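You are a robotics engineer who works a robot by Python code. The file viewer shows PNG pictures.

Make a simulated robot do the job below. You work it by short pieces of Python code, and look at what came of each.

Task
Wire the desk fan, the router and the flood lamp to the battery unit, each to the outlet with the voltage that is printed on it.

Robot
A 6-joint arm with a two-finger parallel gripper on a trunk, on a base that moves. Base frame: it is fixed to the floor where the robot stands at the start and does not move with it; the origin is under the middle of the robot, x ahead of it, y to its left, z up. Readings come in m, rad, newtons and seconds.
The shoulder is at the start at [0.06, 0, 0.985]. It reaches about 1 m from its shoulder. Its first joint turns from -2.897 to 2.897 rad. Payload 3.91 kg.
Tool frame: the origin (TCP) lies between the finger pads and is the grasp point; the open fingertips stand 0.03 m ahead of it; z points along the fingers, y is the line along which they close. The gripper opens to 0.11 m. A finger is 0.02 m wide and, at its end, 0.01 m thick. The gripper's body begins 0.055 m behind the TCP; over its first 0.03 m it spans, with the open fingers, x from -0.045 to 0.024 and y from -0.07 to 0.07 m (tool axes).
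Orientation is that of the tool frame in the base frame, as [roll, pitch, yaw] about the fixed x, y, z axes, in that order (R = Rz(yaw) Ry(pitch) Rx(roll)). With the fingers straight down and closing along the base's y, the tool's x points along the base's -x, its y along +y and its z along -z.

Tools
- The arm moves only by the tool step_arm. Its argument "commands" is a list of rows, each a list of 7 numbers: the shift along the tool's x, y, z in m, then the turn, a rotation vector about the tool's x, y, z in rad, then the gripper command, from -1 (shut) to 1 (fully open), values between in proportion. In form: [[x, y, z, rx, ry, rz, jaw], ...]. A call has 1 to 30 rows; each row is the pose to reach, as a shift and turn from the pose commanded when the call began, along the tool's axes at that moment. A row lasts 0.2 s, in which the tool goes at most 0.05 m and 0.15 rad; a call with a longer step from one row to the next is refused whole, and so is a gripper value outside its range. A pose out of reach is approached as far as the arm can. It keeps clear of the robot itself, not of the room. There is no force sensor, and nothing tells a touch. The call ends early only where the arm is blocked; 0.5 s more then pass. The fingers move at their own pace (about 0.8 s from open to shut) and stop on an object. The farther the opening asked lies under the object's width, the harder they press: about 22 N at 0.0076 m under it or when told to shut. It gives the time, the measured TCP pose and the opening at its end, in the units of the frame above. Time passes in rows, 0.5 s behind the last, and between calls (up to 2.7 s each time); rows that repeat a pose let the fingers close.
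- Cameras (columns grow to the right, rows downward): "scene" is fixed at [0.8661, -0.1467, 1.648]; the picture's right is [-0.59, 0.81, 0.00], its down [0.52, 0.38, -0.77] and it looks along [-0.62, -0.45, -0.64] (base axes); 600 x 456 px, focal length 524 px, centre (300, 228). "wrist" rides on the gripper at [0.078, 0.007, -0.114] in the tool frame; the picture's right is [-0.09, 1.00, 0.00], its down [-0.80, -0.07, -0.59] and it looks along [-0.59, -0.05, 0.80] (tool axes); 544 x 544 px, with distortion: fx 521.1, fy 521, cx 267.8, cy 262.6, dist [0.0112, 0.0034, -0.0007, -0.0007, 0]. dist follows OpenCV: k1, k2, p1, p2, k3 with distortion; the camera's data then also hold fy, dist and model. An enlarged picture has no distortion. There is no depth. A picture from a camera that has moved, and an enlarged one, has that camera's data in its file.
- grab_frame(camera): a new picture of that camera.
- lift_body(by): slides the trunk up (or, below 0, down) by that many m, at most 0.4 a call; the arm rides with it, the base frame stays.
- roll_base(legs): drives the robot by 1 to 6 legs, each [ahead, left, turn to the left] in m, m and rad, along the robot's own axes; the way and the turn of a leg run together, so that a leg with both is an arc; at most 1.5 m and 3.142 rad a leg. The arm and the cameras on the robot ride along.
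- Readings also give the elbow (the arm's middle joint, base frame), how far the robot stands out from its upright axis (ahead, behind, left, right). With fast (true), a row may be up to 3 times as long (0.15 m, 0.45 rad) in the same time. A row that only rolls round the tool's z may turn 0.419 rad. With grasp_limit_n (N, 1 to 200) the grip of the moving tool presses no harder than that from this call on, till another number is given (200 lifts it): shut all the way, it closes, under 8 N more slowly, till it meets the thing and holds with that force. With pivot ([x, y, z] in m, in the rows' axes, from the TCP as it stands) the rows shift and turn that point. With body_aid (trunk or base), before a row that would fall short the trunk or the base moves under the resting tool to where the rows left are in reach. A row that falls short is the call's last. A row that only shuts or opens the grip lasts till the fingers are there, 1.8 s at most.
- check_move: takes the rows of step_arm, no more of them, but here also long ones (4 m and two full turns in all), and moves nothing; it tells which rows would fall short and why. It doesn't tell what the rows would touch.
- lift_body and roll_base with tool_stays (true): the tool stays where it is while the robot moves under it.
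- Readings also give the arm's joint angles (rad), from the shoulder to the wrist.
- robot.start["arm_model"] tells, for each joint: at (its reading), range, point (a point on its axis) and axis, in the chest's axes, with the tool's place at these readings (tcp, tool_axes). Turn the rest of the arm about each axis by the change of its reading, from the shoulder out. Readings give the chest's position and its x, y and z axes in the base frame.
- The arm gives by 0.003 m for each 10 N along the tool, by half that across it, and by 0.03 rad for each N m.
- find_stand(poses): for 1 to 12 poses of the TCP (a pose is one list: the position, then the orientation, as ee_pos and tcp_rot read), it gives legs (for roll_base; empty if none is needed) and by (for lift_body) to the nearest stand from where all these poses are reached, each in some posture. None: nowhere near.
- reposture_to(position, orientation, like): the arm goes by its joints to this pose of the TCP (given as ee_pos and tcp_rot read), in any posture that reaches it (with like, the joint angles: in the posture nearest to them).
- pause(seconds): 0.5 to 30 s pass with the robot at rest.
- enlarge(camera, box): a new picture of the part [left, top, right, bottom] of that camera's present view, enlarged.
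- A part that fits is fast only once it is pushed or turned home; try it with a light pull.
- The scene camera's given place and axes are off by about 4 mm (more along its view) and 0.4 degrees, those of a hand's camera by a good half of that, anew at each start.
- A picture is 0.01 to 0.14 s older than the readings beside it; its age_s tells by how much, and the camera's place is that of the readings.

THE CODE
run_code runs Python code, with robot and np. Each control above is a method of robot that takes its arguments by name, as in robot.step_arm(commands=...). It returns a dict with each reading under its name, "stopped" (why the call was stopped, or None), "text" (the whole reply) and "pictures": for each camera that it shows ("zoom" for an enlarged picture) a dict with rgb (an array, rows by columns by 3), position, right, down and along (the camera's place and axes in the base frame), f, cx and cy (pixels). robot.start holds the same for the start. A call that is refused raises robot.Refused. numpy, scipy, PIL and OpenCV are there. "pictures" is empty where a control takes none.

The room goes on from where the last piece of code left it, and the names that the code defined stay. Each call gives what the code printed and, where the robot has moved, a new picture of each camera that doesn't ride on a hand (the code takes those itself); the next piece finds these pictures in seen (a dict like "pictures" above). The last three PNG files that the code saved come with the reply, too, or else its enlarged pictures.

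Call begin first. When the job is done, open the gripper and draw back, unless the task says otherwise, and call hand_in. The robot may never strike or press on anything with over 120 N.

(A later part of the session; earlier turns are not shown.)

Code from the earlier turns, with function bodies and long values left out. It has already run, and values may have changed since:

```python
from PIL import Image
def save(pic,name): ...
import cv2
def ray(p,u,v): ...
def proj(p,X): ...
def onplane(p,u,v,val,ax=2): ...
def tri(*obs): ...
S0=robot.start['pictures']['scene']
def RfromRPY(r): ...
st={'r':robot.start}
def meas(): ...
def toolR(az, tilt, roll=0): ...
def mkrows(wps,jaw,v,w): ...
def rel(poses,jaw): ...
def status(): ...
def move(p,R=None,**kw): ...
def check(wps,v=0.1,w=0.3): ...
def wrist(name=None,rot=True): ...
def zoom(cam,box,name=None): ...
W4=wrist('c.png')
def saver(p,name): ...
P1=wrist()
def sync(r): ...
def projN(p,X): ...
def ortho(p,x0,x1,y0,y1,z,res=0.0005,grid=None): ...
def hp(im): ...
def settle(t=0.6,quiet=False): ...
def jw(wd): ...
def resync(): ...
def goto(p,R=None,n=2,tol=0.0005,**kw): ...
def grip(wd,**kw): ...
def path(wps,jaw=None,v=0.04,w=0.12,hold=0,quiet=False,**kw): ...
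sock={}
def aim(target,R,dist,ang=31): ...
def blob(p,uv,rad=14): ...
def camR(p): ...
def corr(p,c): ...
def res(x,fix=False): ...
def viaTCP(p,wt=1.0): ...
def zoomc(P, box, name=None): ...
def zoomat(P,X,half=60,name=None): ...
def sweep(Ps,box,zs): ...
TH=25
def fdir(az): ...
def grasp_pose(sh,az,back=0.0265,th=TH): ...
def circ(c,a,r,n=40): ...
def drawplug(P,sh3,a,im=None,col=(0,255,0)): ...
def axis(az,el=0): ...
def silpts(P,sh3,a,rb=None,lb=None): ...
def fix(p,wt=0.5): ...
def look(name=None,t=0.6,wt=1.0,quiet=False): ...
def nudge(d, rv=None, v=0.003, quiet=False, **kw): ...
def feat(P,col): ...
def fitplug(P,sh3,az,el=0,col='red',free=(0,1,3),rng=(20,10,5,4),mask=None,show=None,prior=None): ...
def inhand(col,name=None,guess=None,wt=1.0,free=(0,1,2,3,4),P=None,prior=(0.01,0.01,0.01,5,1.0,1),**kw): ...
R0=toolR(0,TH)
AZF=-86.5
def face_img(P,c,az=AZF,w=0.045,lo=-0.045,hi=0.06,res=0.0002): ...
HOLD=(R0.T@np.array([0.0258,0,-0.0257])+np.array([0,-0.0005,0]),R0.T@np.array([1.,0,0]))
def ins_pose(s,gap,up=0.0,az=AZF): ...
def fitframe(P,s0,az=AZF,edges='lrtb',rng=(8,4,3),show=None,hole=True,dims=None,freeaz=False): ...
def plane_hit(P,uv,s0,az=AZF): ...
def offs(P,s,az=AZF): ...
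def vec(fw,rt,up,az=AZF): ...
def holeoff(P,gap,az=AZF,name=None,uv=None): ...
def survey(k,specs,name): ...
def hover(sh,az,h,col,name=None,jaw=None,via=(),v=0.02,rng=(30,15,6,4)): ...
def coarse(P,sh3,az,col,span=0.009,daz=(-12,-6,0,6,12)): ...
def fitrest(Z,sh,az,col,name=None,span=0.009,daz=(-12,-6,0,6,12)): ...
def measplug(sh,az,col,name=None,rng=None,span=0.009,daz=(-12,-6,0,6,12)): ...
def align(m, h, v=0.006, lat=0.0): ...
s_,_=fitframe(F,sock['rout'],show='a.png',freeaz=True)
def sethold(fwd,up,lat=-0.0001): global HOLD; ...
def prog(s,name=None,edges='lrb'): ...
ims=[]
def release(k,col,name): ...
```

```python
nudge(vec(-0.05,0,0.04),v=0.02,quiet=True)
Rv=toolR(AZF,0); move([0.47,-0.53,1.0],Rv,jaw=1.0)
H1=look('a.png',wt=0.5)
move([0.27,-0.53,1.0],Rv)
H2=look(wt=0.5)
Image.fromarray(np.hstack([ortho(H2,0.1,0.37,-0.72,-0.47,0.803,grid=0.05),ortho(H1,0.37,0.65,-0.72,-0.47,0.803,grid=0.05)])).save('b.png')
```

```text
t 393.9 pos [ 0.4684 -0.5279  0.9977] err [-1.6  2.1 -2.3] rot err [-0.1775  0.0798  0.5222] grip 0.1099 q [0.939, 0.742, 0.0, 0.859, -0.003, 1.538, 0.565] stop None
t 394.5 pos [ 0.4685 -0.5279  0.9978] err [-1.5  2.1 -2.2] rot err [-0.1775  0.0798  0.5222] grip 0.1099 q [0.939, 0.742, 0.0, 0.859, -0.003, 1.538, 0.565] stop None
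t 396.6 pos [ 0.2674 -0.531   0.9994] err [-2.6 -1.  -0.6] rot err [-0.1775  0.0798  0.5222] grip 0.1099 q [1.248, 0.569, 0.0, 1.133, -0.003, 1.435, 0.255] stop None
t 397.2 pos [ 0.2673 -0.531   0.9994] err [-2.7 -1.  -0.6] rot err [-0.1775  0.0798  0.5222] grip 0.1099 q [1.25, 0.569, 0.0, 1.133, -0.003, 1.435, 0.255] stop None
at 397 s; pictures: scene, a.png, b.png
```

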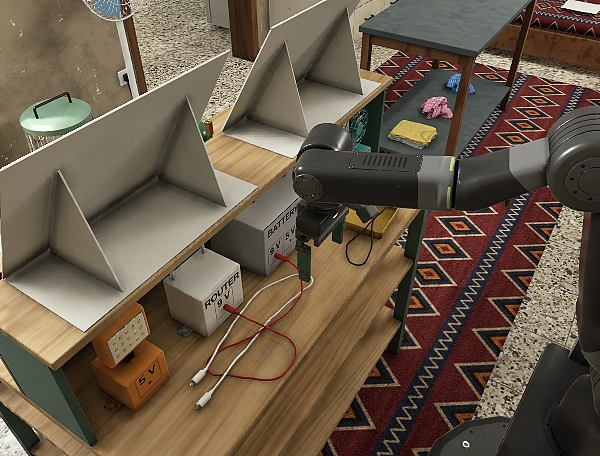

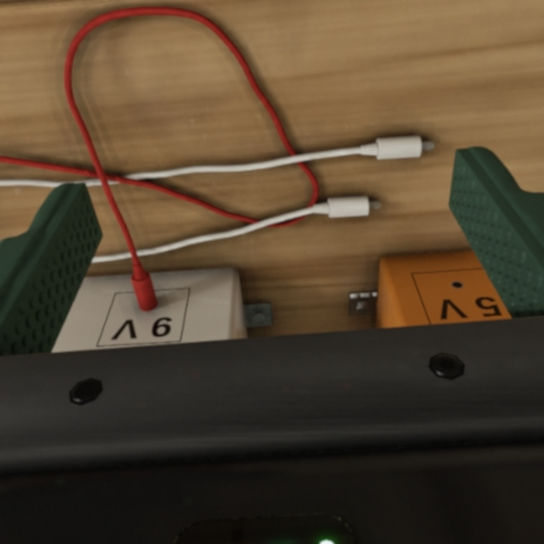

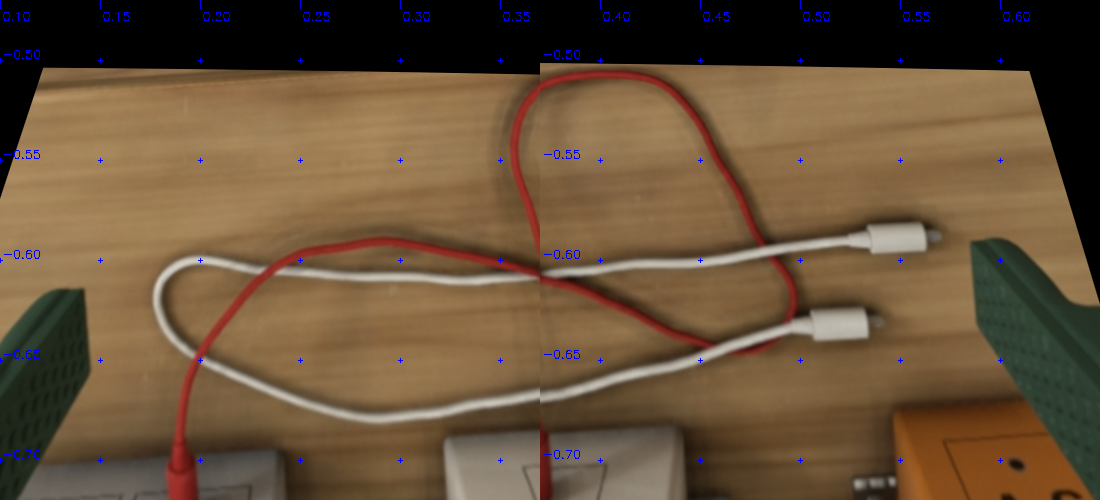

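```python
m=hover([0.563,-0.588],3,0.03,'white','a.png',jaw=jw(0.024),via=[([0.45,-0.53,0.97],toolR(-40,15)),([0.53,-0.57,0.92],toolR(3,TH))],v=0.03)
zoom('scene',[100,220,360,420],'b.png');
```

```text
t 402.0 pos [ 0.5321 -0.5872  0.8627] err [-3.937   2.2131  1.2   ] rot err [-0.0933  0.186   0.376 ] grip 0.0237 q [1.031, 0.96, 0.0, 0.826, 0.414, 1.171, -1.215] stop None
fit [ 0.5626 -0.5881  0.806   2.6298  0.      0.0065] rms 0.82 | shoulder from TCP fwd,toolY,up mm [ 29.8958  -2.5512 -56.3   ] daz -0.57
fit [ 0.5599 -0.5881  0.808   2.7044  0.      0.0065] rms 0.26 | shoulder from TCP fwd,toolY,up mm [ 27.2277  -2.4104 -54.2551] daz -0.49
read-cmd [-3.437   2.2131  0.8   ]
at 403 s; pictures: scene, a.png, b.png
```

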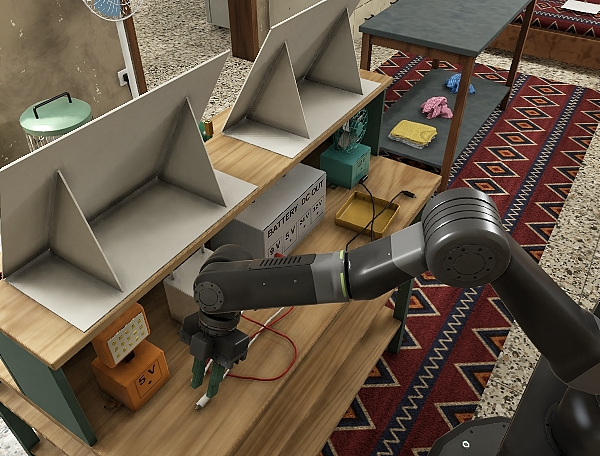

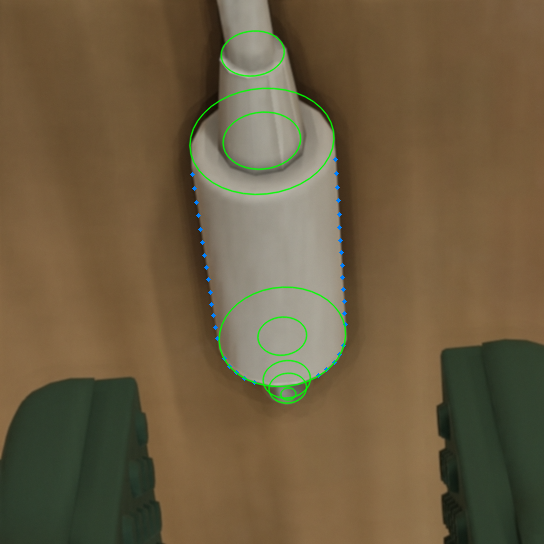

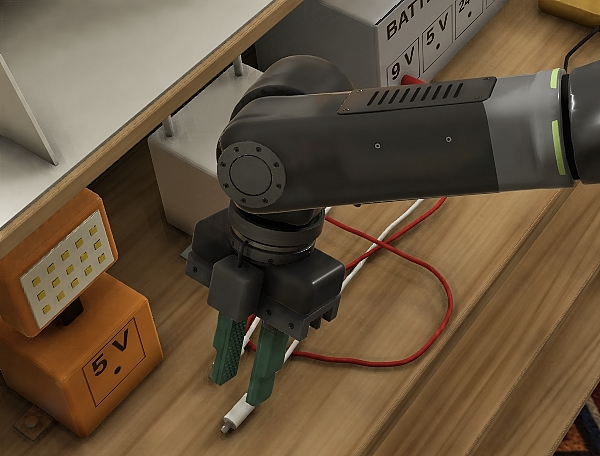

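```python
def feat(P,col):
    rgb=P['rgb'].astype(np.float32)+4; mu=np.median(rgb)
    if col=='red': F=np.log(rgb[...,0]/rgb[...,1])[...,None]
    elif col=='white': F=np.stack([rgb[...,2]/mu*0.5,0*rgb[...,2]],-1)
    else: F=np.stack([0*rgb[...,2],rgb[...,0]/mu],-1)
    return cv2.GaussianBlur(F,(0,0),1.3).reshape(F.shape)
m=fitrest(m['Z'],m['x'],3,'white',span=0.002,daz=(0,))
align(m,0.012)
m=measplug(m['x'],m['x'][3],'white','a.png',span=0.004,daz=(0,))
```

```text
fit [ 0.5625 -0.5881  0.806   2.6944  0.      0.0065] rms 0.68 | shoulder from TCP fwd,toolY,up mm [ 29.8245  -2.5503 -56.3   ] daz -0.5
fit [ 0.5609 -0.5881  0.8073  2.6897  0.      0.0065] rms 0.17 | shoulder from TCP fwd,toolY,up mm [ 28.1742  -2.4636 -55.0306] daz -0.51
read-cmd [-3.437   2.2131  0.8   ]
move mm [  1.4773  -2.1492 -17.5653] daz -0.5025659688783719
t 403.7 pos [ 0.536  -0.5908  0.843 ] err [-1.5143  0.7622 -0.9347] rot err [-0.0917  0.1868  0.3629] grip 0.0237 q [1.031, 0.986, 0.0, 0.829, 0.417, 1.143, -1.218] stop None
fit [ 0.5633 -0.5891  0.806   2.6309  0.      0.0065] rms 0.45 | shoulder from TCP fwd,toolY,up mm [ 27.4386   0.383  -37.5   ] daz 0.09
fit [ 0.5622 -0.5892  0.8067  2.6301  0.      0.0065] rms 0.26 | shoulder from TCP fwd,toolY,up mm [ 26.3632   0.4078 -36.8037] daz 0.08
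read-cmd [-1.6143  0.7622 -0.4347]
at 404 s; pictures: scene, a.png
```

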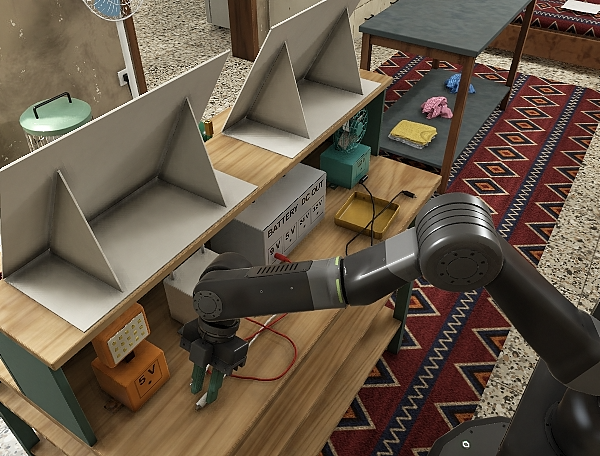

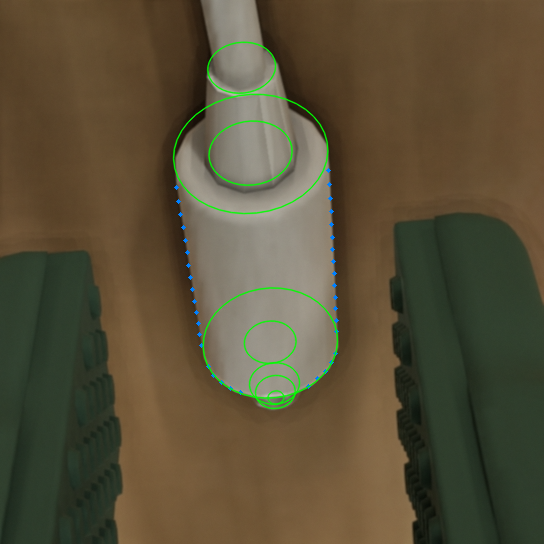

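```python
nudge(-fdir(2.6)*0.0005+m['Rt'][:,1]*0.0005+np.array([0,0,-0.0113]),v=0.003)
m=measplug(m['x'],m['x'][3],'white','a.png',span=0.002,daz=(0,))
```

```text
t 405.4 pos [ 0.5346 -0.5897  0.8317] err [-2.3901  1.3855 -0.9335] rot err [-0.1408  0.1271  0.3387] grip 0.0237 q [1.031, 0.998, 0.0, 0.84, 0.421, 1.122, -1.229] stop None
fit [ 0.5623 -0.5884  0.806   2.6324  0.      0.0065] rms 0.46 | shoulder from TCP fwd,toolY,up mm [ 27.7413  -0.0053 -26.    ] daz 0.09
fit [ 0.5612 -0.5884  0.8067  2.6369  0.      0.0065] rms 0.25 | shoulder from TCP fwd,toolY,up mm [ 26.6267   0.0316 -25.3435] daz 0.09
read-cmd [-2.3901  1.3855 -0.6335]
at 406 s; pictures: scene, a.png
```

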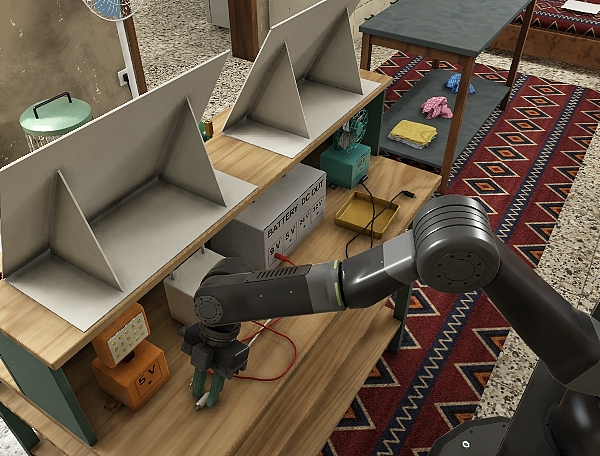

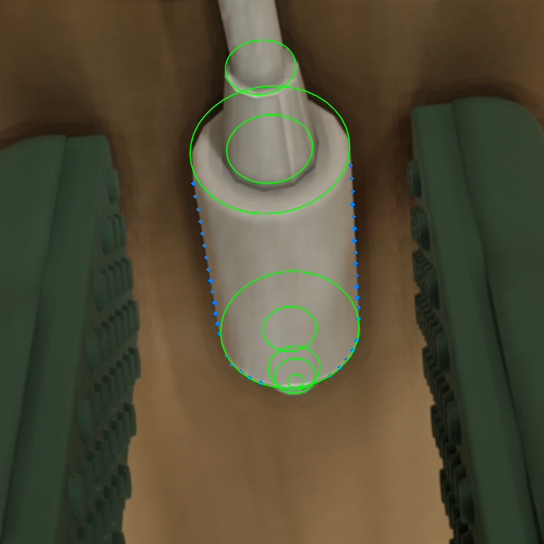

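```python
grip(0)
nudge([-0.005,0,0.04],v=0.008)
HOLD=(R0.T@np.array([0.027,0,-0.0255])+np.array([0,-0.0005,0]),R0.T@np.array([1.,0,0]))
h2,P,Z=inhand('white','a.png',free=(0,1),prior=None,rng=(8,5,4))
path([([0.48,-0.57,0.92],toolR(-20,TH)),([0.30,-0.57,0.92],toolR(AZF,TH))],v=0.012,w=0.08)
zoom('scene',[160,220,380,420],'b.png');
```

```text
t 406.8 pos [ 0.5346 -0.5898  0.8321] err [-2.3901  1.2855 -0.5335] rot err [-0.1519  0.356   0.3963] grip 0.0119 q [1.031, 0.998, 0.0, 0.838, 0.419, 1.124, -1.227] stop None
t 408.4 pos [ 0.5303 -0.5894  0.8723] err [-1.6901  1.6855 -0.3335] rot err [-0.151   0.3564  0.1098] grip 0.0119 q [1.037, 0.949, 0.0, 0.815, 0.408, 1.19, -1.201] stop None
fit [ 0.5573 -0.5889  0.8466  2.836  -0.2481  0.0065] rms 2.87 | shoulder from TCP fwd,toolY,up mm [ 26.756   -0.7811 -25.6155] daz 0.29
t 414.0 pos [ 0.2984 -0.5696  0.9207] err [-1.6  0.4  0.7] rot err [-0.218   0.1213  0.001 ] grip 0.0119 q [1.175, 0.581, 0.0, 1.454, -0.225, 0.7, 0.478] stop None
at 414 s; pictures: scene, a.png, b.png
```

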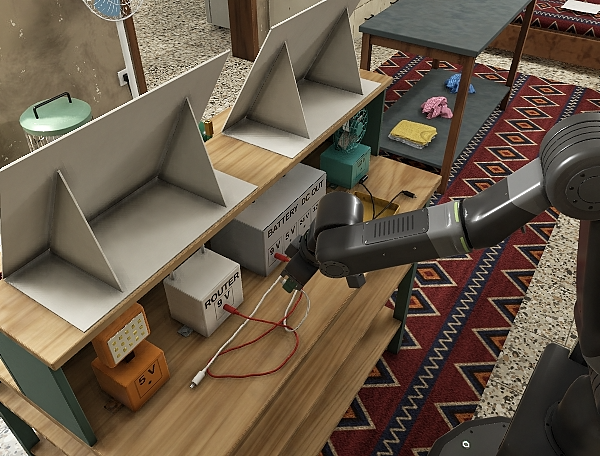

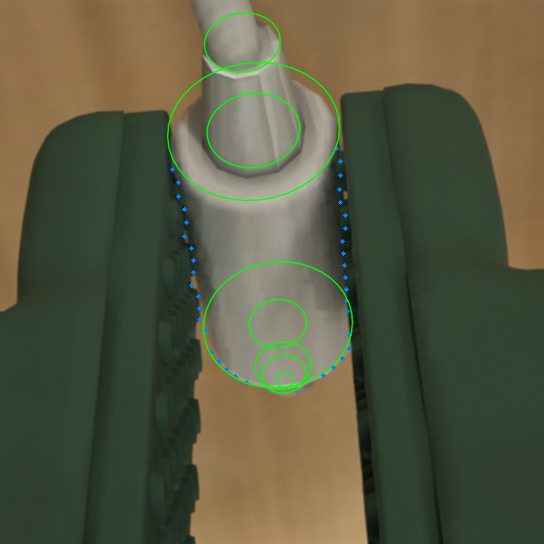

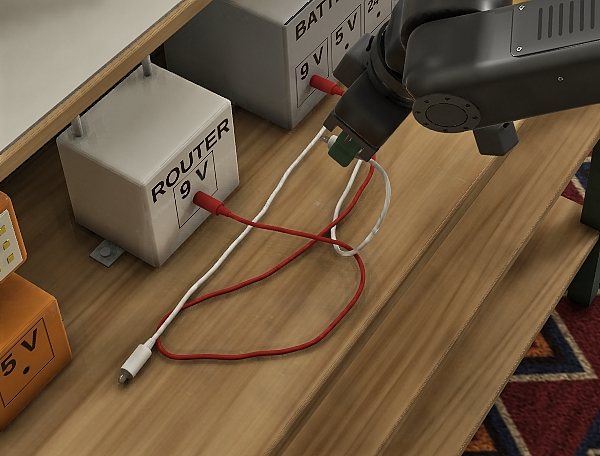

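```python
sethold(0.0268,-0.0256,-0.0003)
p1,R1=ins_pose(sock['b5'],0.035,0.025); print(p1)
path([([0.16,-0.59,0.91],R1),(p1,R1)],v=0.01,w=0.08)
F=look('b.png')
s24,_=fitframe(F,sock['b24'],show='a.png',freeaz=True); s_=s24+vec(0,-0.060,-0.0005); o=offs(F,s_)
zoom('scene',[160,200,380,400],'c.png');
```

```text
[ 0.1386 -0.63    0.8886]
t 419.2 pos [ 0.1361 -0.6295  0.8898] err [-2.5437  0.5078  1.1865] rot err [-0.2721  0.0657  0.1398] grip 0.0119 q [1.497, 0.698, 0.0, 1.316, -0.012, 0.686, 0.019] stop None
t 419.8 pos [ 0.136  -0.6295  0.8898] err [-2.6437  0.5078  1.1865] rot err [-0.2721  0.0657  0.1398] grip 0.0119 q [1.499, 0.698, 0.0, 1.316, -0.012, 0.686, 0.019] stop None
frame [  80.4652 -700.9653  841.7586  -86.5136    0.4797] n 40.0 hole [141.38   238.9308  15.      13.    ] rms 0.21
hole from tip: fwd,right,up mm [ 34.4293  -0.4586 -24.698 ]
at 420 s; pictures: scene, b.png, a.png, c.png
```

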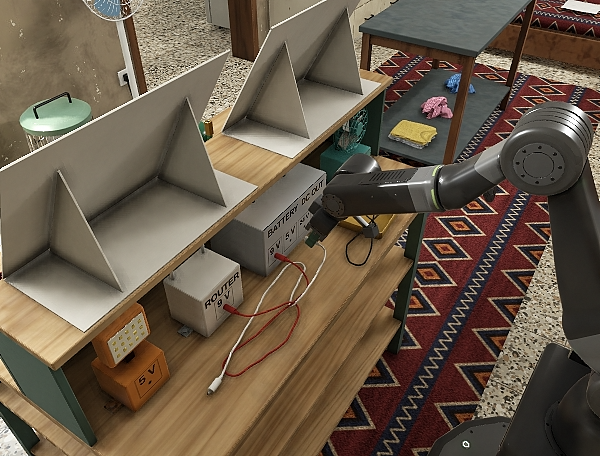

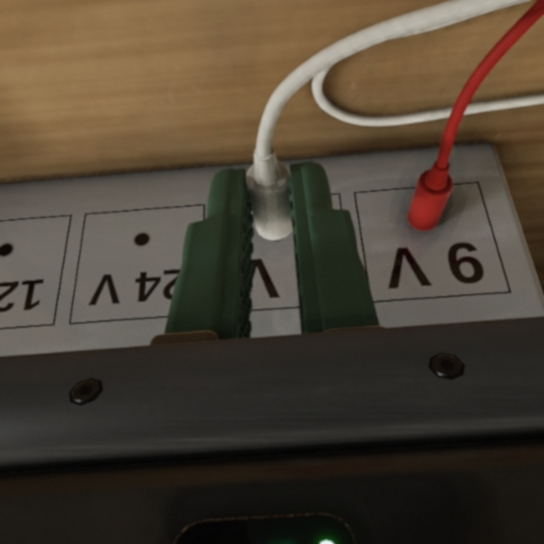

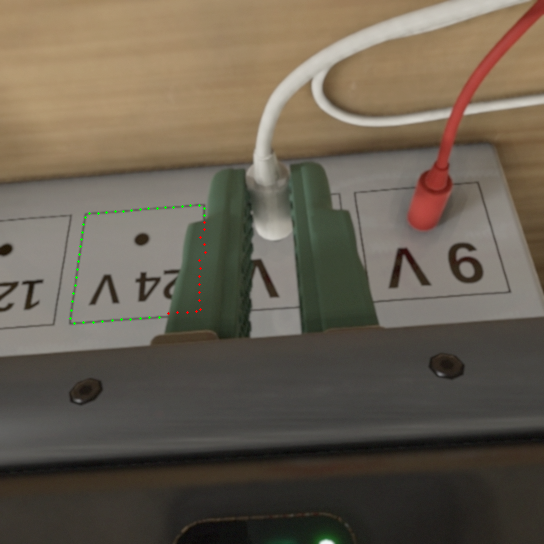

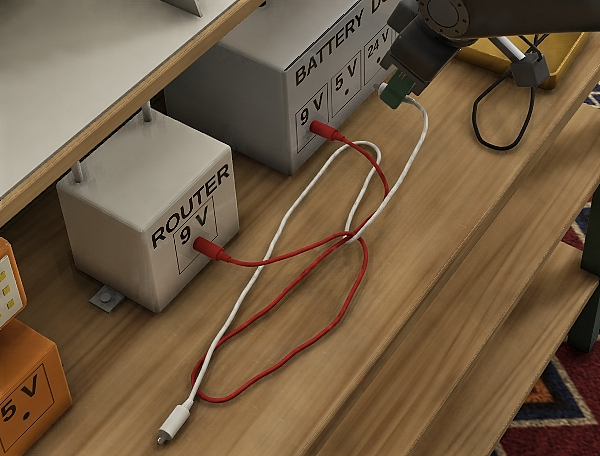

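```python
nudge(vec(o[0]-0.016,o[1],o[2]),v=0.006)
F=look(); s24,_=fitframe(F,sock['b24'],edges='lb'); o1=offs(F,s24+vec(0,-0.060,-0.0005)); o=holeoff(F,0.5*(0.016+o1[0]),name='a.png')
nudge(vec(o[0]-0.011,o[1],o[2]),v=0.002)
F=look(); s24,_=fitframe(F,sock['b24'],edges='lb'); o1=offs(F,s24+vec(0,-0.060,-0.0005)); o=holeoff(F,0.5*(0.011+o1[0]),name='b.png')
prog(s_,'c.png');
```

```text
t 421.4 pos [ 0.1402 -0.6489  0.8652] err [-0.0265 -0.5253  1.2845] rot err [-0.2721  0.0657  0.1398] grip 0.0119 q [1.499, 0.766, 0.0, 1.272, -0.012, 0.66, 0.019] stop None
t 422.0 pos [ 0.1402 -0.6487  0.8651] err [-0.0265 -0.3253  1.1845] rot err [-0.2721  0.0657  0.1398] grip 0.0119 q [1.499, 0.766, 0.0, 1.272, -0.012, 0.66, 0.019] stop None
frame [  82.6335 -703.5208  840.3617  -86.4785    0.4009] n 13.0 hole [121.5368 269.523   16.      15.    ] rms 0.09
hole from tip: fwd,right,up mm [17.6918  0.5532 -1.395 ]
hole at [ 0.1438 -0.6989  0.8405]
hole from tip: fwd,right,up mm [16.8459 -0.7479 -0.7693]
t 423.1 pos [ 0.1397 -0.6543  0.8638] err [-1.6299 -0.136   0.6538] rot err [-0.2721  0.0657  0.1398] grip 0.0119 q [1.497, 0.778, 0.0, 1.253, -0.012, 0.668, 0.021] stop None
t 423.7 pos [ 0.1397 -0.6544  0.864 ] err [-1.6299 -0.236   0.8538] rot err [-0.2721  0.0657  0.1398] grip 0.0119 q [1.497, 0.778, 0.0, 1.253, -0.012, 0.668, 0.019] stop None
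frame [  81.5035 -703.6374  839.9658  -86.4717    0.5398] n 14.0 hole [115.7526 264.3627  18.      16.    ] rms 0.09
hole from tip: fwd,right,up mm [12.0804  0.8412 -0.6909]
hole at [ 0.1427 -0.6994  0.84  ]
hole from tip: fwd,right,up mm [11.5402 -0.4812 -0.1927]
  read-cmd fwd 0.1 hole from tip: fwd,right,up mm [9.3499 1.7144 1.102 ]
at 424 s; pictures: scene, a.png, b.png, c.png
```

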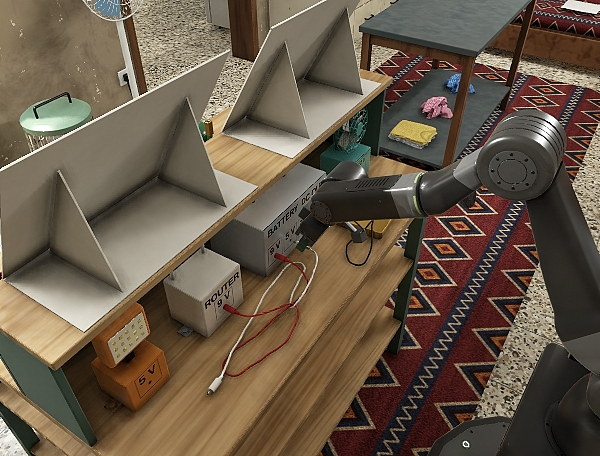

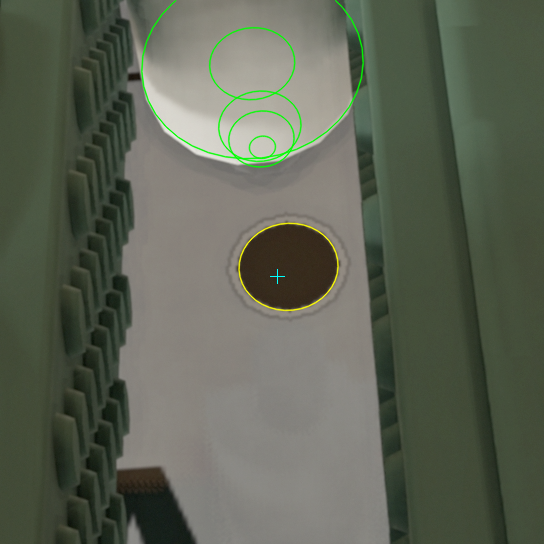

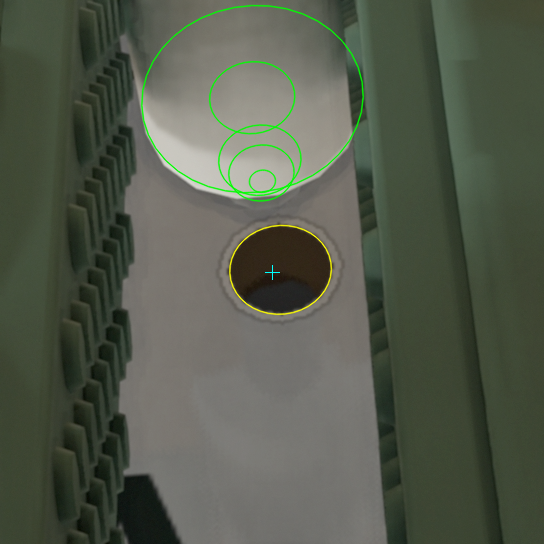

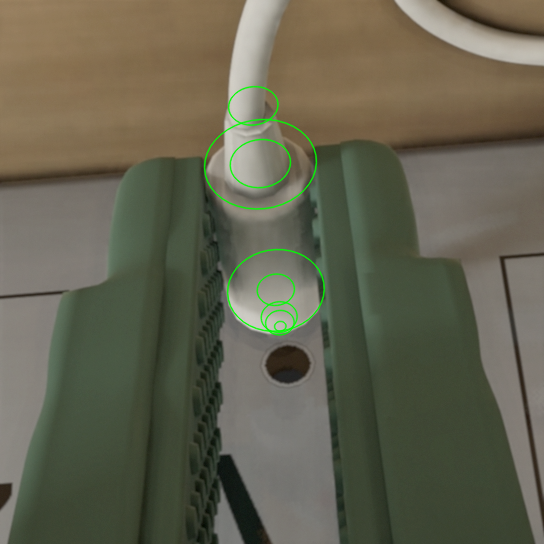

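```python
def progb(nb,side):
    F=look(quiet=True); s24,_=fitframe(F,sock[nb],edges='lb' if side<0 else 'rb'); 
    pt,Rt=F['tcp']; print('  read-cmd fwd %.1f'%((pt-st['p'])@fdir(AZF)*1000),end=' '); o=offs(F,s24+vec(0,0.060*side,0.0005*side))
    Z=zoomat(F,pt+Rt@(HOLD[0]-0.004*HOLD[1]),110)
    im=np.clip(255*(Z['rgb']/255.)**0.7,0,255).astype(np.uint8); drawplug(Z,pt+Rt@HOLD[0],Rt@HOLD[1],im)
    return im[80:400],o
ims=[]
for d,v_ in ((vec(0.005,-0.0007,-0.0004),0.002),(vec(0.009,0,0),0.0015),(vec(0.004,0,0),0.001)):
    nudge(d,v=v_,quiet=True); ims.append(progb('b24',-1)[0])
Image.fromarray(np.hstack(ims)).save('a.png')
```

```text
frame [  82.1975 -700.6314  842.5122  -86.4415    0.4356] n 16.0 hole [108.9307 261.5242  17.      16.    ] rms 0.35
  read-cmd fwd -1.3 hole from tip: fwd,right,up mm [5.5617 0.8493 1.8556]
frame [  82.2064 -699.5438  843.0394  -86.6127    0.6033] n 21.0 hole [102.4579 247.2964  18.      16.    ] rms 0.34
  read-cmd fwd -2.7 hole from tip: fwd,right,up mm [-2.9471  0.3042  0.9161]
frame [  83.65   -699.7699  842.4722  -86.6082    0.5537] n 23.0 hole [ 98.8563 241.7562  19.      16.    ] rms 0.41
  read-cmd fwd -2.6 hole from tip: fwd,right,up mm [-6.7231  0.1965  0.9488]
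at 430 s; pictures: scene, a.png
```

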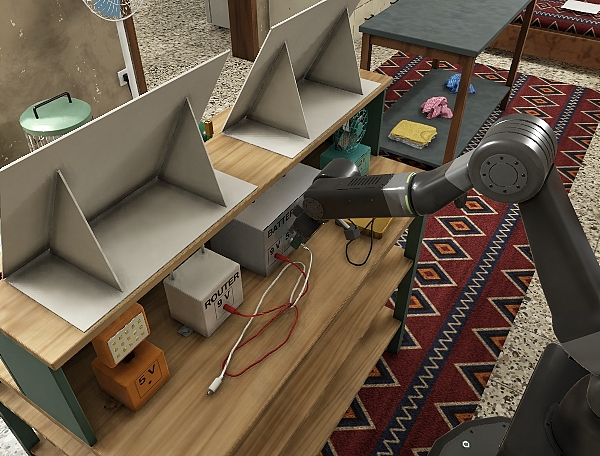

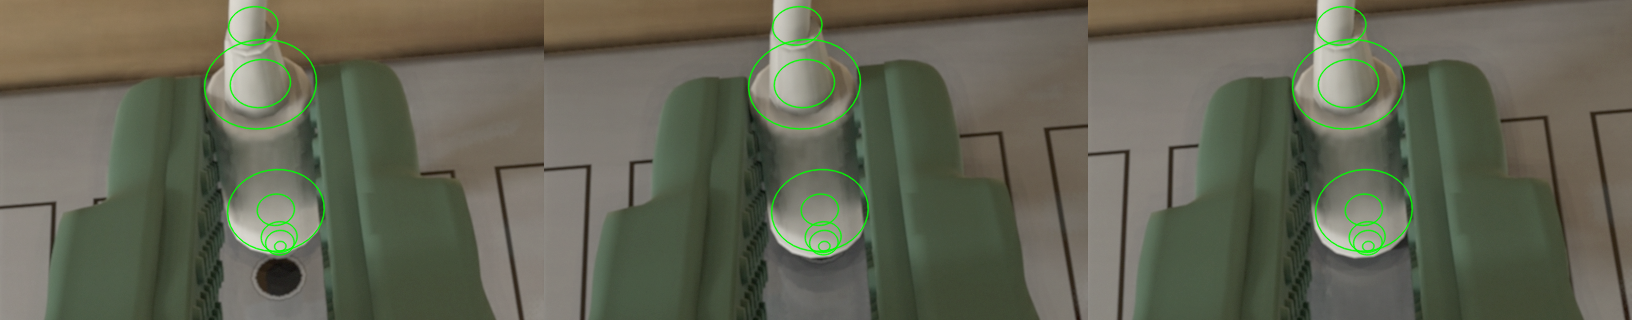

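```python
ims=[]
for i in range(3):
    nudge(vec(0.0025,0,0),v=0.001,quiet=True); ims.append(progb('b24',-1)[0])
Image.fromarray(np.hstack(ims)).save('a.png')
```

```text
frame [  82.8985 -699.6552  842.16    -86.5474    0.4574] n 23.0 hole [ 97.24   239.4568  19.      16.    ] rms 0.41
  read-cmd fwd -3.9 hole from tip: fwd,right,up mm [-8.1089  0.2001  0.8706]
frame [  82.8228 -699.668   842.2996  -86.5709    0.7069] n 24.0 hole [ 97.1752 239.3302  19.      16.    ] rms 0.41
  read-cmd fwd -6.0 hole from tip: fwd,right,up mm [-8.2327  0.1795  1.0746]
frame [  83.0835 -699.9957  843.0543  -86.5361    0.6592] n 24.0 hole [ 97.0364 239.3203  19.      16.    ] rms 0.44
  read-cmd fwd -8.0 hole from tip: fwd,right,up mm [-8.284   0.2108  1.0947]
at 434 s; pictures: scene, a.png
```

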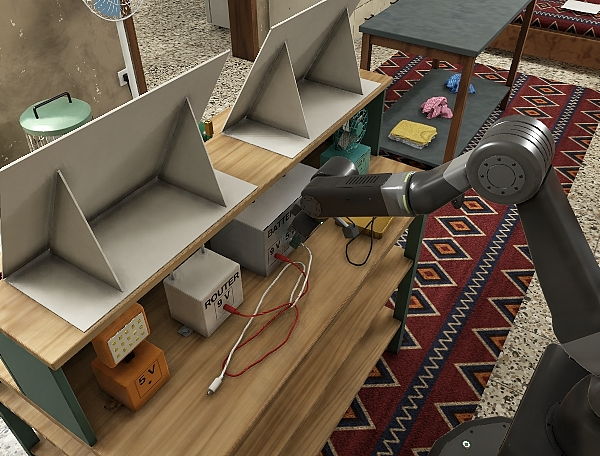

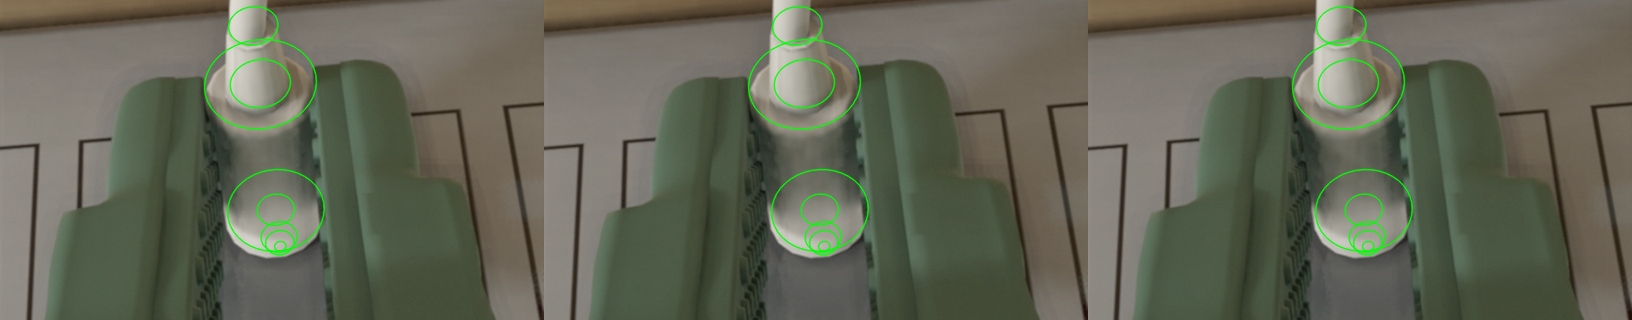

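```python
nudge(vec(-0.007,0,0),v=0.002,quiet=True); progb('b24',-1)
nudge(vec(-0.0015,0,0),v=0.001,quiet=True); progb('b24',-1)
nudge(vec(0.003,0,0),v=0.001,quiet=True)
release('b5','white','b.png')
```

```text
frame [  83.0891 -699.8904  842.8617  -86.6294    0.5178] n 24.0 hole [ 97.052  239.4347  19.      16.    ] rms 0.38
  read-cmd fwd -1.4 hole from tip: fwd,right,up mm [-8.2826  0.2264  0.9054]
frame [  83.0685 -700.1143  842.9921  -86.6137    0.6083] n 24.0 hole [ 97.1036 239.4999  19.      16.    ] rms 0.4
  read-cmd fwd 0.0 hole from tip: fwd,right,up mm [-8.106   0.2619  0.9354]
t 438.1 pos [ 0.1419 -0.6738  0.8639] err [-1.3495  0.284   1.1538] rot err [-0.0235 -0.2404  0.1753] grip 0.028 q [1.499, 0.819, 0.0, 1.176, -0.005, 0.707, 0.017] stop None
frame [ 142.6544 -698.3493  841.0942  -86.5791    0.6948] n 54.0 hole None rms 0.56
fit [  0.1429  -0.6979   0.8411 -87.4977   0.       0.0065] rms 0.67 | shoulder from TCP fwd,toolY,up mm [ 64.3616  -0.733  -63.1058] daz -0.77
shoulder gap mm 0.4439040451611518
at 441 s; pictures: scene, b.png
```

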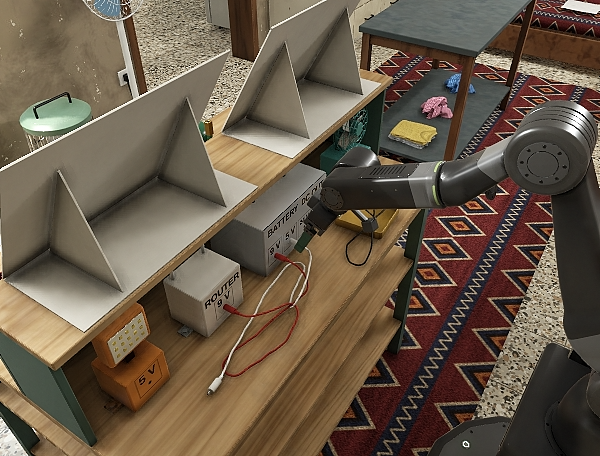

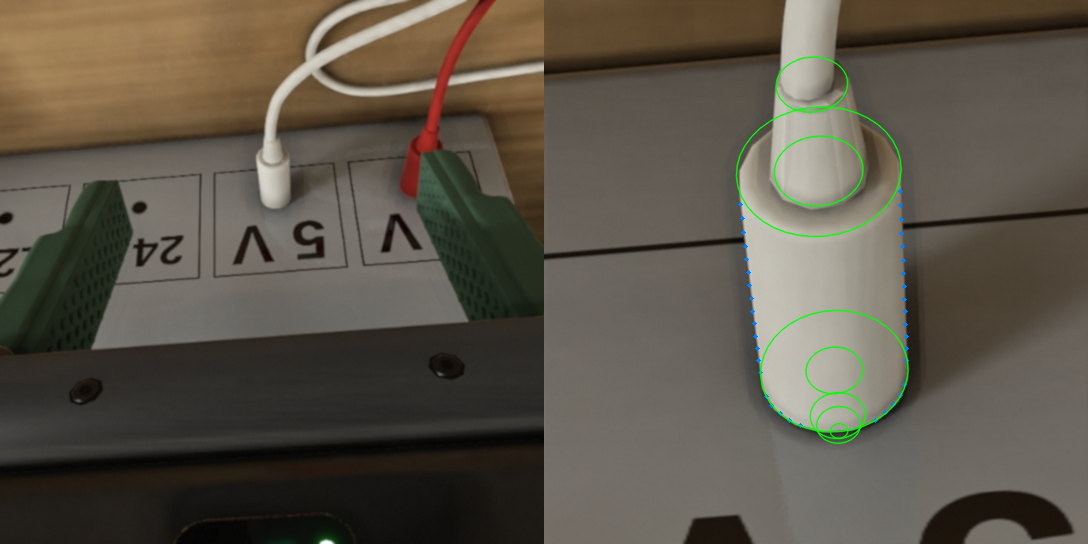

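```python
nudge(vec(-0.05,0,0.04),v=0.02,quiet=True)
Rv=toolR(AZF,0); move([0.5,-0.53,0.97],Rv,jaw=1.0)
H1=look('a.png',wt=0.5)
Image.fromarray(ortho(H1,0.37,0.65,-0.70,-0.50,0.806,res=0.0004,grid=0.02)).save('b.png')
```

```text
t 445.6 pos [ 0.4967 -0.5292  0.9698] err [-3.3  0.8 -0.2] rot err [-0.1694 -0.0447  0.1787] grip 0.1098 q [0.904, 0.791, 0.0, 0.848, -0.003, 1.496, 0.606] stop None
t 446.2 pos [ 0.4967 -0.5292  0.9698] err [-3.3  0.8 -0.2] rot err [-0.1694 -0.0448  0.2932] grip 0.1098 q [0.904, 0.791, 0.0, 0.85, -0.003, 1.496, 0.604] stop None
at 446 s; pictures: scene, a.png, b.png
```

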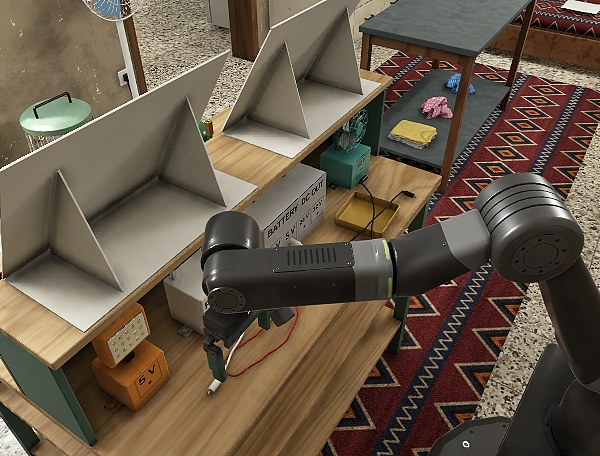

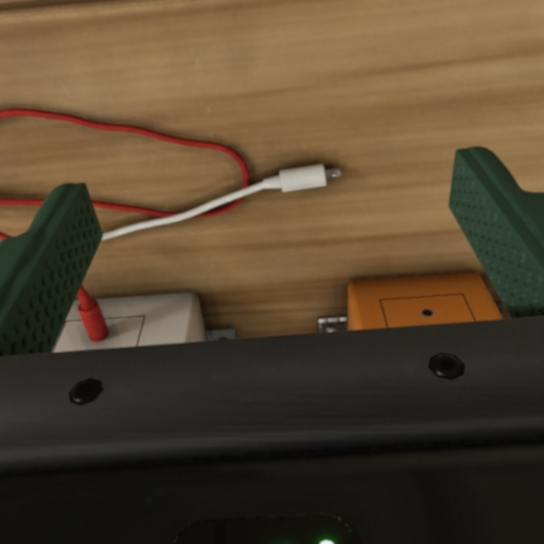

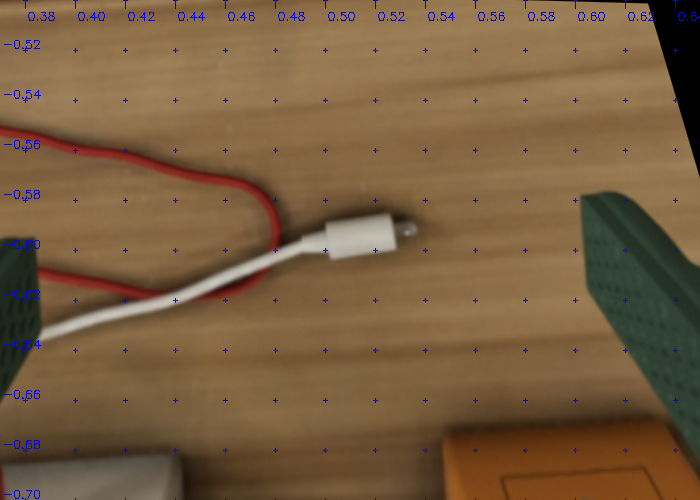

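```python
m=hover([0.5275,-0.5925],8.5,0.03,'white','a.png',jaw=jw(0.024),via=[([0.5,-0.55,0.95],toolR(-30,15)),([0.50,-0.585,0.91],toolR(8.5,TH))],v=0.025)
align(m,0.012)
m=measplug(m['x'],m['x'][3],'white','b.png',span=0.004,daz=(0,))
```

```text
t 450.0 pos [ 0.4965 -0.5959  0.8613] err [-4.2966  0.5909 -0.2   ] rot err [-0.0237  0.3633  0.1999] grip 0.0236 q [1.091, 0.963, 0.0, 0.82, 0.431, 1.239, -1.358] stop None
fit [ 0.5283 -0.5928  0.806   7.8352  0.      0.0065] rms 0.76 | shoulder from TCP fwd,toolY,up mm [ 31.7225  -1.7566 -55.2   ] daz -0.82
fit [ 0.5262 -0.593   0.8077  7.8986  0.      0.0065] rms 0.31 | shoulder from TCP fwd,toolY,up mm [ 29.5459  -1.6516 -53.5336] daz -0.75
read-cmd [-4.0966  0.6909 -0.3   ]
move mm [  3.1511  -0.8332 -16.2668] daz -0.8172612918380366
t 451.9 pos [ 0.5024 -0.5964  0.8463] err [-1.5477  0.9241  1.0668] rot err [-0.2702  0.2135  0.1473] grip 0.0236 q [1.084, 0.983, 0.0, 0.831, 0.435, 1.199, -1.351] stop None
fit [ 0.5312 -0.5922  0.806   7.9199  0.      0.0065] rms 1.34 | shoulder from TCP fwd,toolY,up mm [ 29.3598   0.4728 -40.1   ] daz 0.61
fit [ 0.5274 -0.5926  0.8086  7.9859  0.      0.0065] rms 0.29 | shoulder from TCP fwd,toolY,up mm [ 25.5186   0.5964 -37.5163] daz 0.67
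read-cmd [-1.7477  0.8241  0.8668]
at 452 s; pictures: scene, a.png, b.png
```

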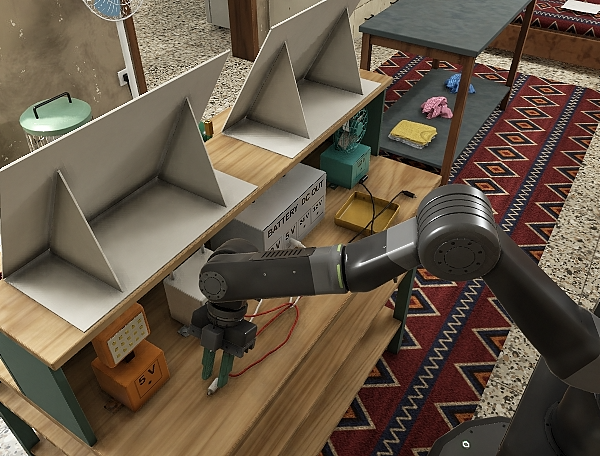

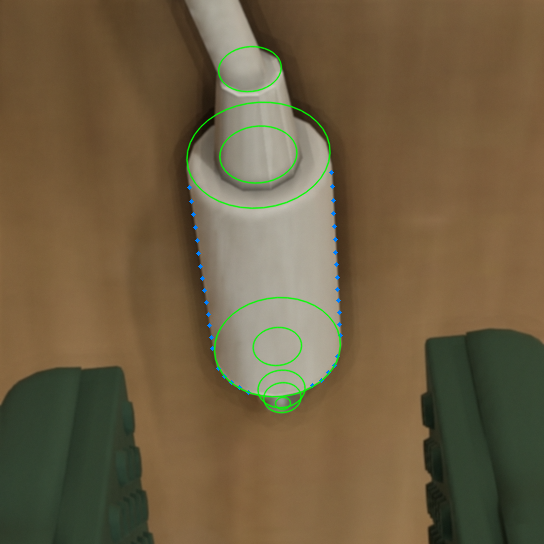

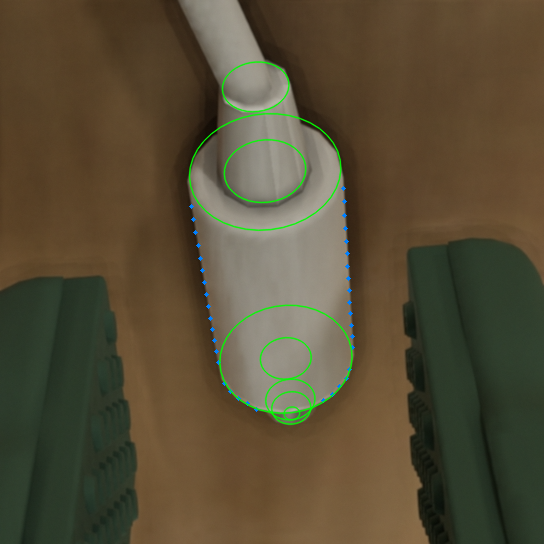

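```python
nudge(-fdir(8)*0.0011+m['Rt'][:,1]*0.0006+np.array([0,0,-0.012]),v=0.003)
m=measplug(m['x2'],m['x'][3],'white','a.png',span=0.003,daz=(0,))
```

```text
t 453.7 pos [ 0.5    -0.5947  0.8332] err [-2.7766  2.1828 -0.0307] rot err [-0.2702  0.2135  0.1473] grip 0.0236 q [1.086, 0.991, 0.0, 0.846, 0.438, 1.178, -1.365] stop None
fit [ 0.5288 -0.5916  0.806   7.9559  0.      0.0065] rms 0.74 | shoulder from TCP fwd,toolY,up mm [ 28.9734  -0.7819 -27.3   ] daz 0.64
fit [ 0.527  -0.5918  0.8071  7.9957  0.      0.0065] rms 0.32 | shoulder from TCP fwd,toolY,up mm [ 27.158   -0.7037 -26.2311] daz 0.68
read-cmd [-2.7766  2.1828  0.0693]
at 454 s; pictures: scene, a.png
```

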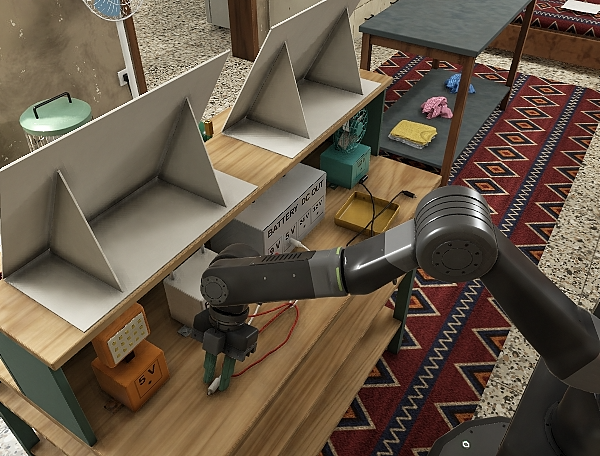

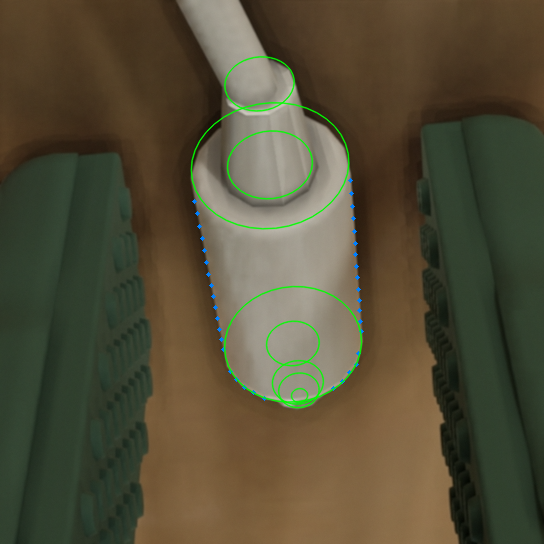

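```python
nudge([0,0,-0.0007],v=0.003)
grip(0)
nudge([0,0.004,0.04],v=0.008)
HOLD=(R0.T@np.array([0.027,0,-0.0256])+np.array([0,-0.0005,0]),R0.T@np.array([1.,0,0]))
h2,P,Z=inhand('white','a.png',free=(0,1),prior=None,rng=(8,5,4))
print(tri((S0,116,362),(W4,416,290)),tri((S0,148,334),(W4,332,295)))
print(tri((S0,108,343),(P1,543-351,543-416)),tri((S0,141,315),(P1,543-405,543-435)),tri((S0,116,362),(P1,543-353,543-451)))
zoom('scene',[70,290,190,420],'b.png');
```

```text
t 454.8 pos [ 0.4995 -0.5958  0.8307] err [-3.2766  1.0828 -1.8307] rot err [-0.2702  0.2135  0.1473] grip 0.0236 q [1.086, 0.993, 0.0, 0.846, 0.438, 1.176, -1.365] stop None
t 455.8 pos [ 0.4994 -0.5959  0.8309] err [-3.3766  0.9828 -1.6307] rot err [-0.1514  0.1144 -0.0338] grip 0.0117 q [1.086, 0.993, 0.0, 0.845, 0.438, 1.178, -1.365] stop None
t 457.4 pos [ 0.5008 -0.5926  0.8733] err [-1.9766  0.2828  0.7693] rot err [-0.1514  0.1144 -0.0338] grip 0.0117 q [1.084, 0.944, 0.0, 0.822, 0.426, 1.243, -1.33] stop None
fit [ 0.5287 -0.5897  0.8474  7.6488 -0.1336  0.0065] rms 2.75 | shoulder from TCP fwd,toolY,up mm [ 27.9556  -0.7982 -25.6616] daz 0.29
(array([ 0.6288, -0.6956,  0.9228]), array([0.0023, 0.0023])) (array([ 0.5564, -0.7008,  0.9207]), array([0.0006, 0.0006]))
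(array([ 0.6296, -0.6947,  0.9788]), array([0.0005, 0.0005])) (array([ 0.5574, -0.7037,  0.9748]), array([0.003, 0.003])) (array([ 0.627 , -0.6975,  0.9223]), array([0.0005, 0.0005]))
at 458 s; pictures: scene, a.png, b.png
```

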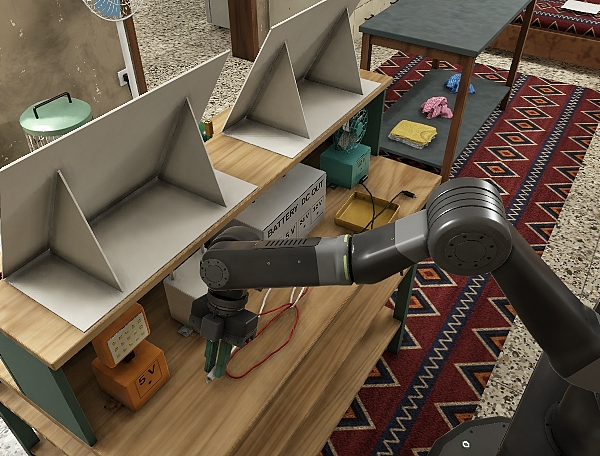

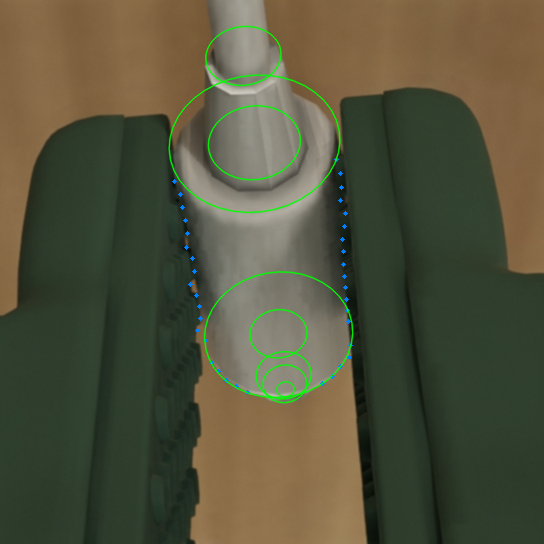

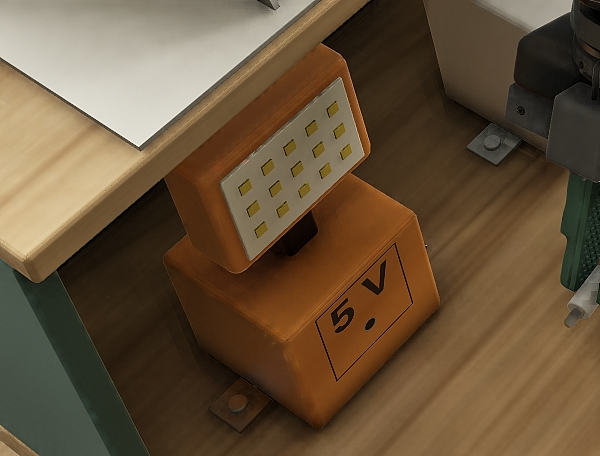

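```python
sethold(0.0280,-0.0256,-0.0003)
p1,R1=ins_pose(sock['lamp']+vec(0,0.062,0),0.035,0.02); print(p1)
path([([0.51,-0.585,0.895],toolR(-20,TH)),(p1,R1)],v=0.012,w=0.08)
F=look('b.png')
s_,_=fitframe(F,sock['lamp'],show='a.png',freeaz=True); o=offs(F,s_)
path([(st['p']+vec(0,o[1],0),st['R']),(st['p']+vec(o[0]-0.016,o[1],o[2]),st['R'])],v=0.008)
F=look(); print('world gap',offs(F,s_)[0],offs(F,sock['lamp'])[0]); o=holeoff(F,0.0165,name='c.png')
```

```text
[ 0.5259 -0.6081  0.8843]
t 462.8 pos [ 0.5238 -0.6093  0.8838] err [-2.0661 -1.2035 -0.5   ] rot err [-0.0466  0.132   0.1158] grip 0.0117 q [0.874, 0.897, 0.0, 1.021, -0.333, 0.89, 0.803] stop None
t 463.5 pos [ 0.5236 -0.6095  0.8838] err [-2.2661 -1.4035 -0.5   ] rot err [-0.0467  0.1319  0.2304] grip 0.0117 q [0.876, 0.897, 0.0, 1.021, -0.333, 0.888, 0.801] stop None
frame [ 591.8755 -673.1126  839.9131  -86.5602    0.5539] n 56.0 hole [433.4579 227.6648  16.      12.    ] rms 0.19
hole from tip: fwd,right,up mm [ 33.0449 -64.4818 -19.9108]
t 466.5 pos [ 0.5889 -0.6195  0.8644] err [-2.3682  1.6731  0.0108] rot err [-0.0467  0.1319  0.2304] grip 0.0117 q [0.813, 1.031, 0.0, 0.815, -0.339, 0.976, 0.841] stop None
t 467.1 pos [ 0.589  -0.6193  0.8645] err [-2.2682  1.8731  0.1108] rot err [-0.0467  0.1319  0.2304] grip 0.0117 q [0.813, 1.031, 0.0, 0.815, -0.339, 0.977, 0.841] stop None
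hole from tip: fwd,right,up mm [19.2706  0.1979 -0.6108]
hole from tip: fwd,right,up mm [19.946   0.415  -0.2239]
world gap 0.01927058132281864 0.019945977220780096
hole at [ 0.5915 -0.6704  0.8415]
hole from tip: fwd,right,up mm [16.5     0.4477  0.9795]
at 467 s; pictures: scene, b.png, a.png, c.png
```

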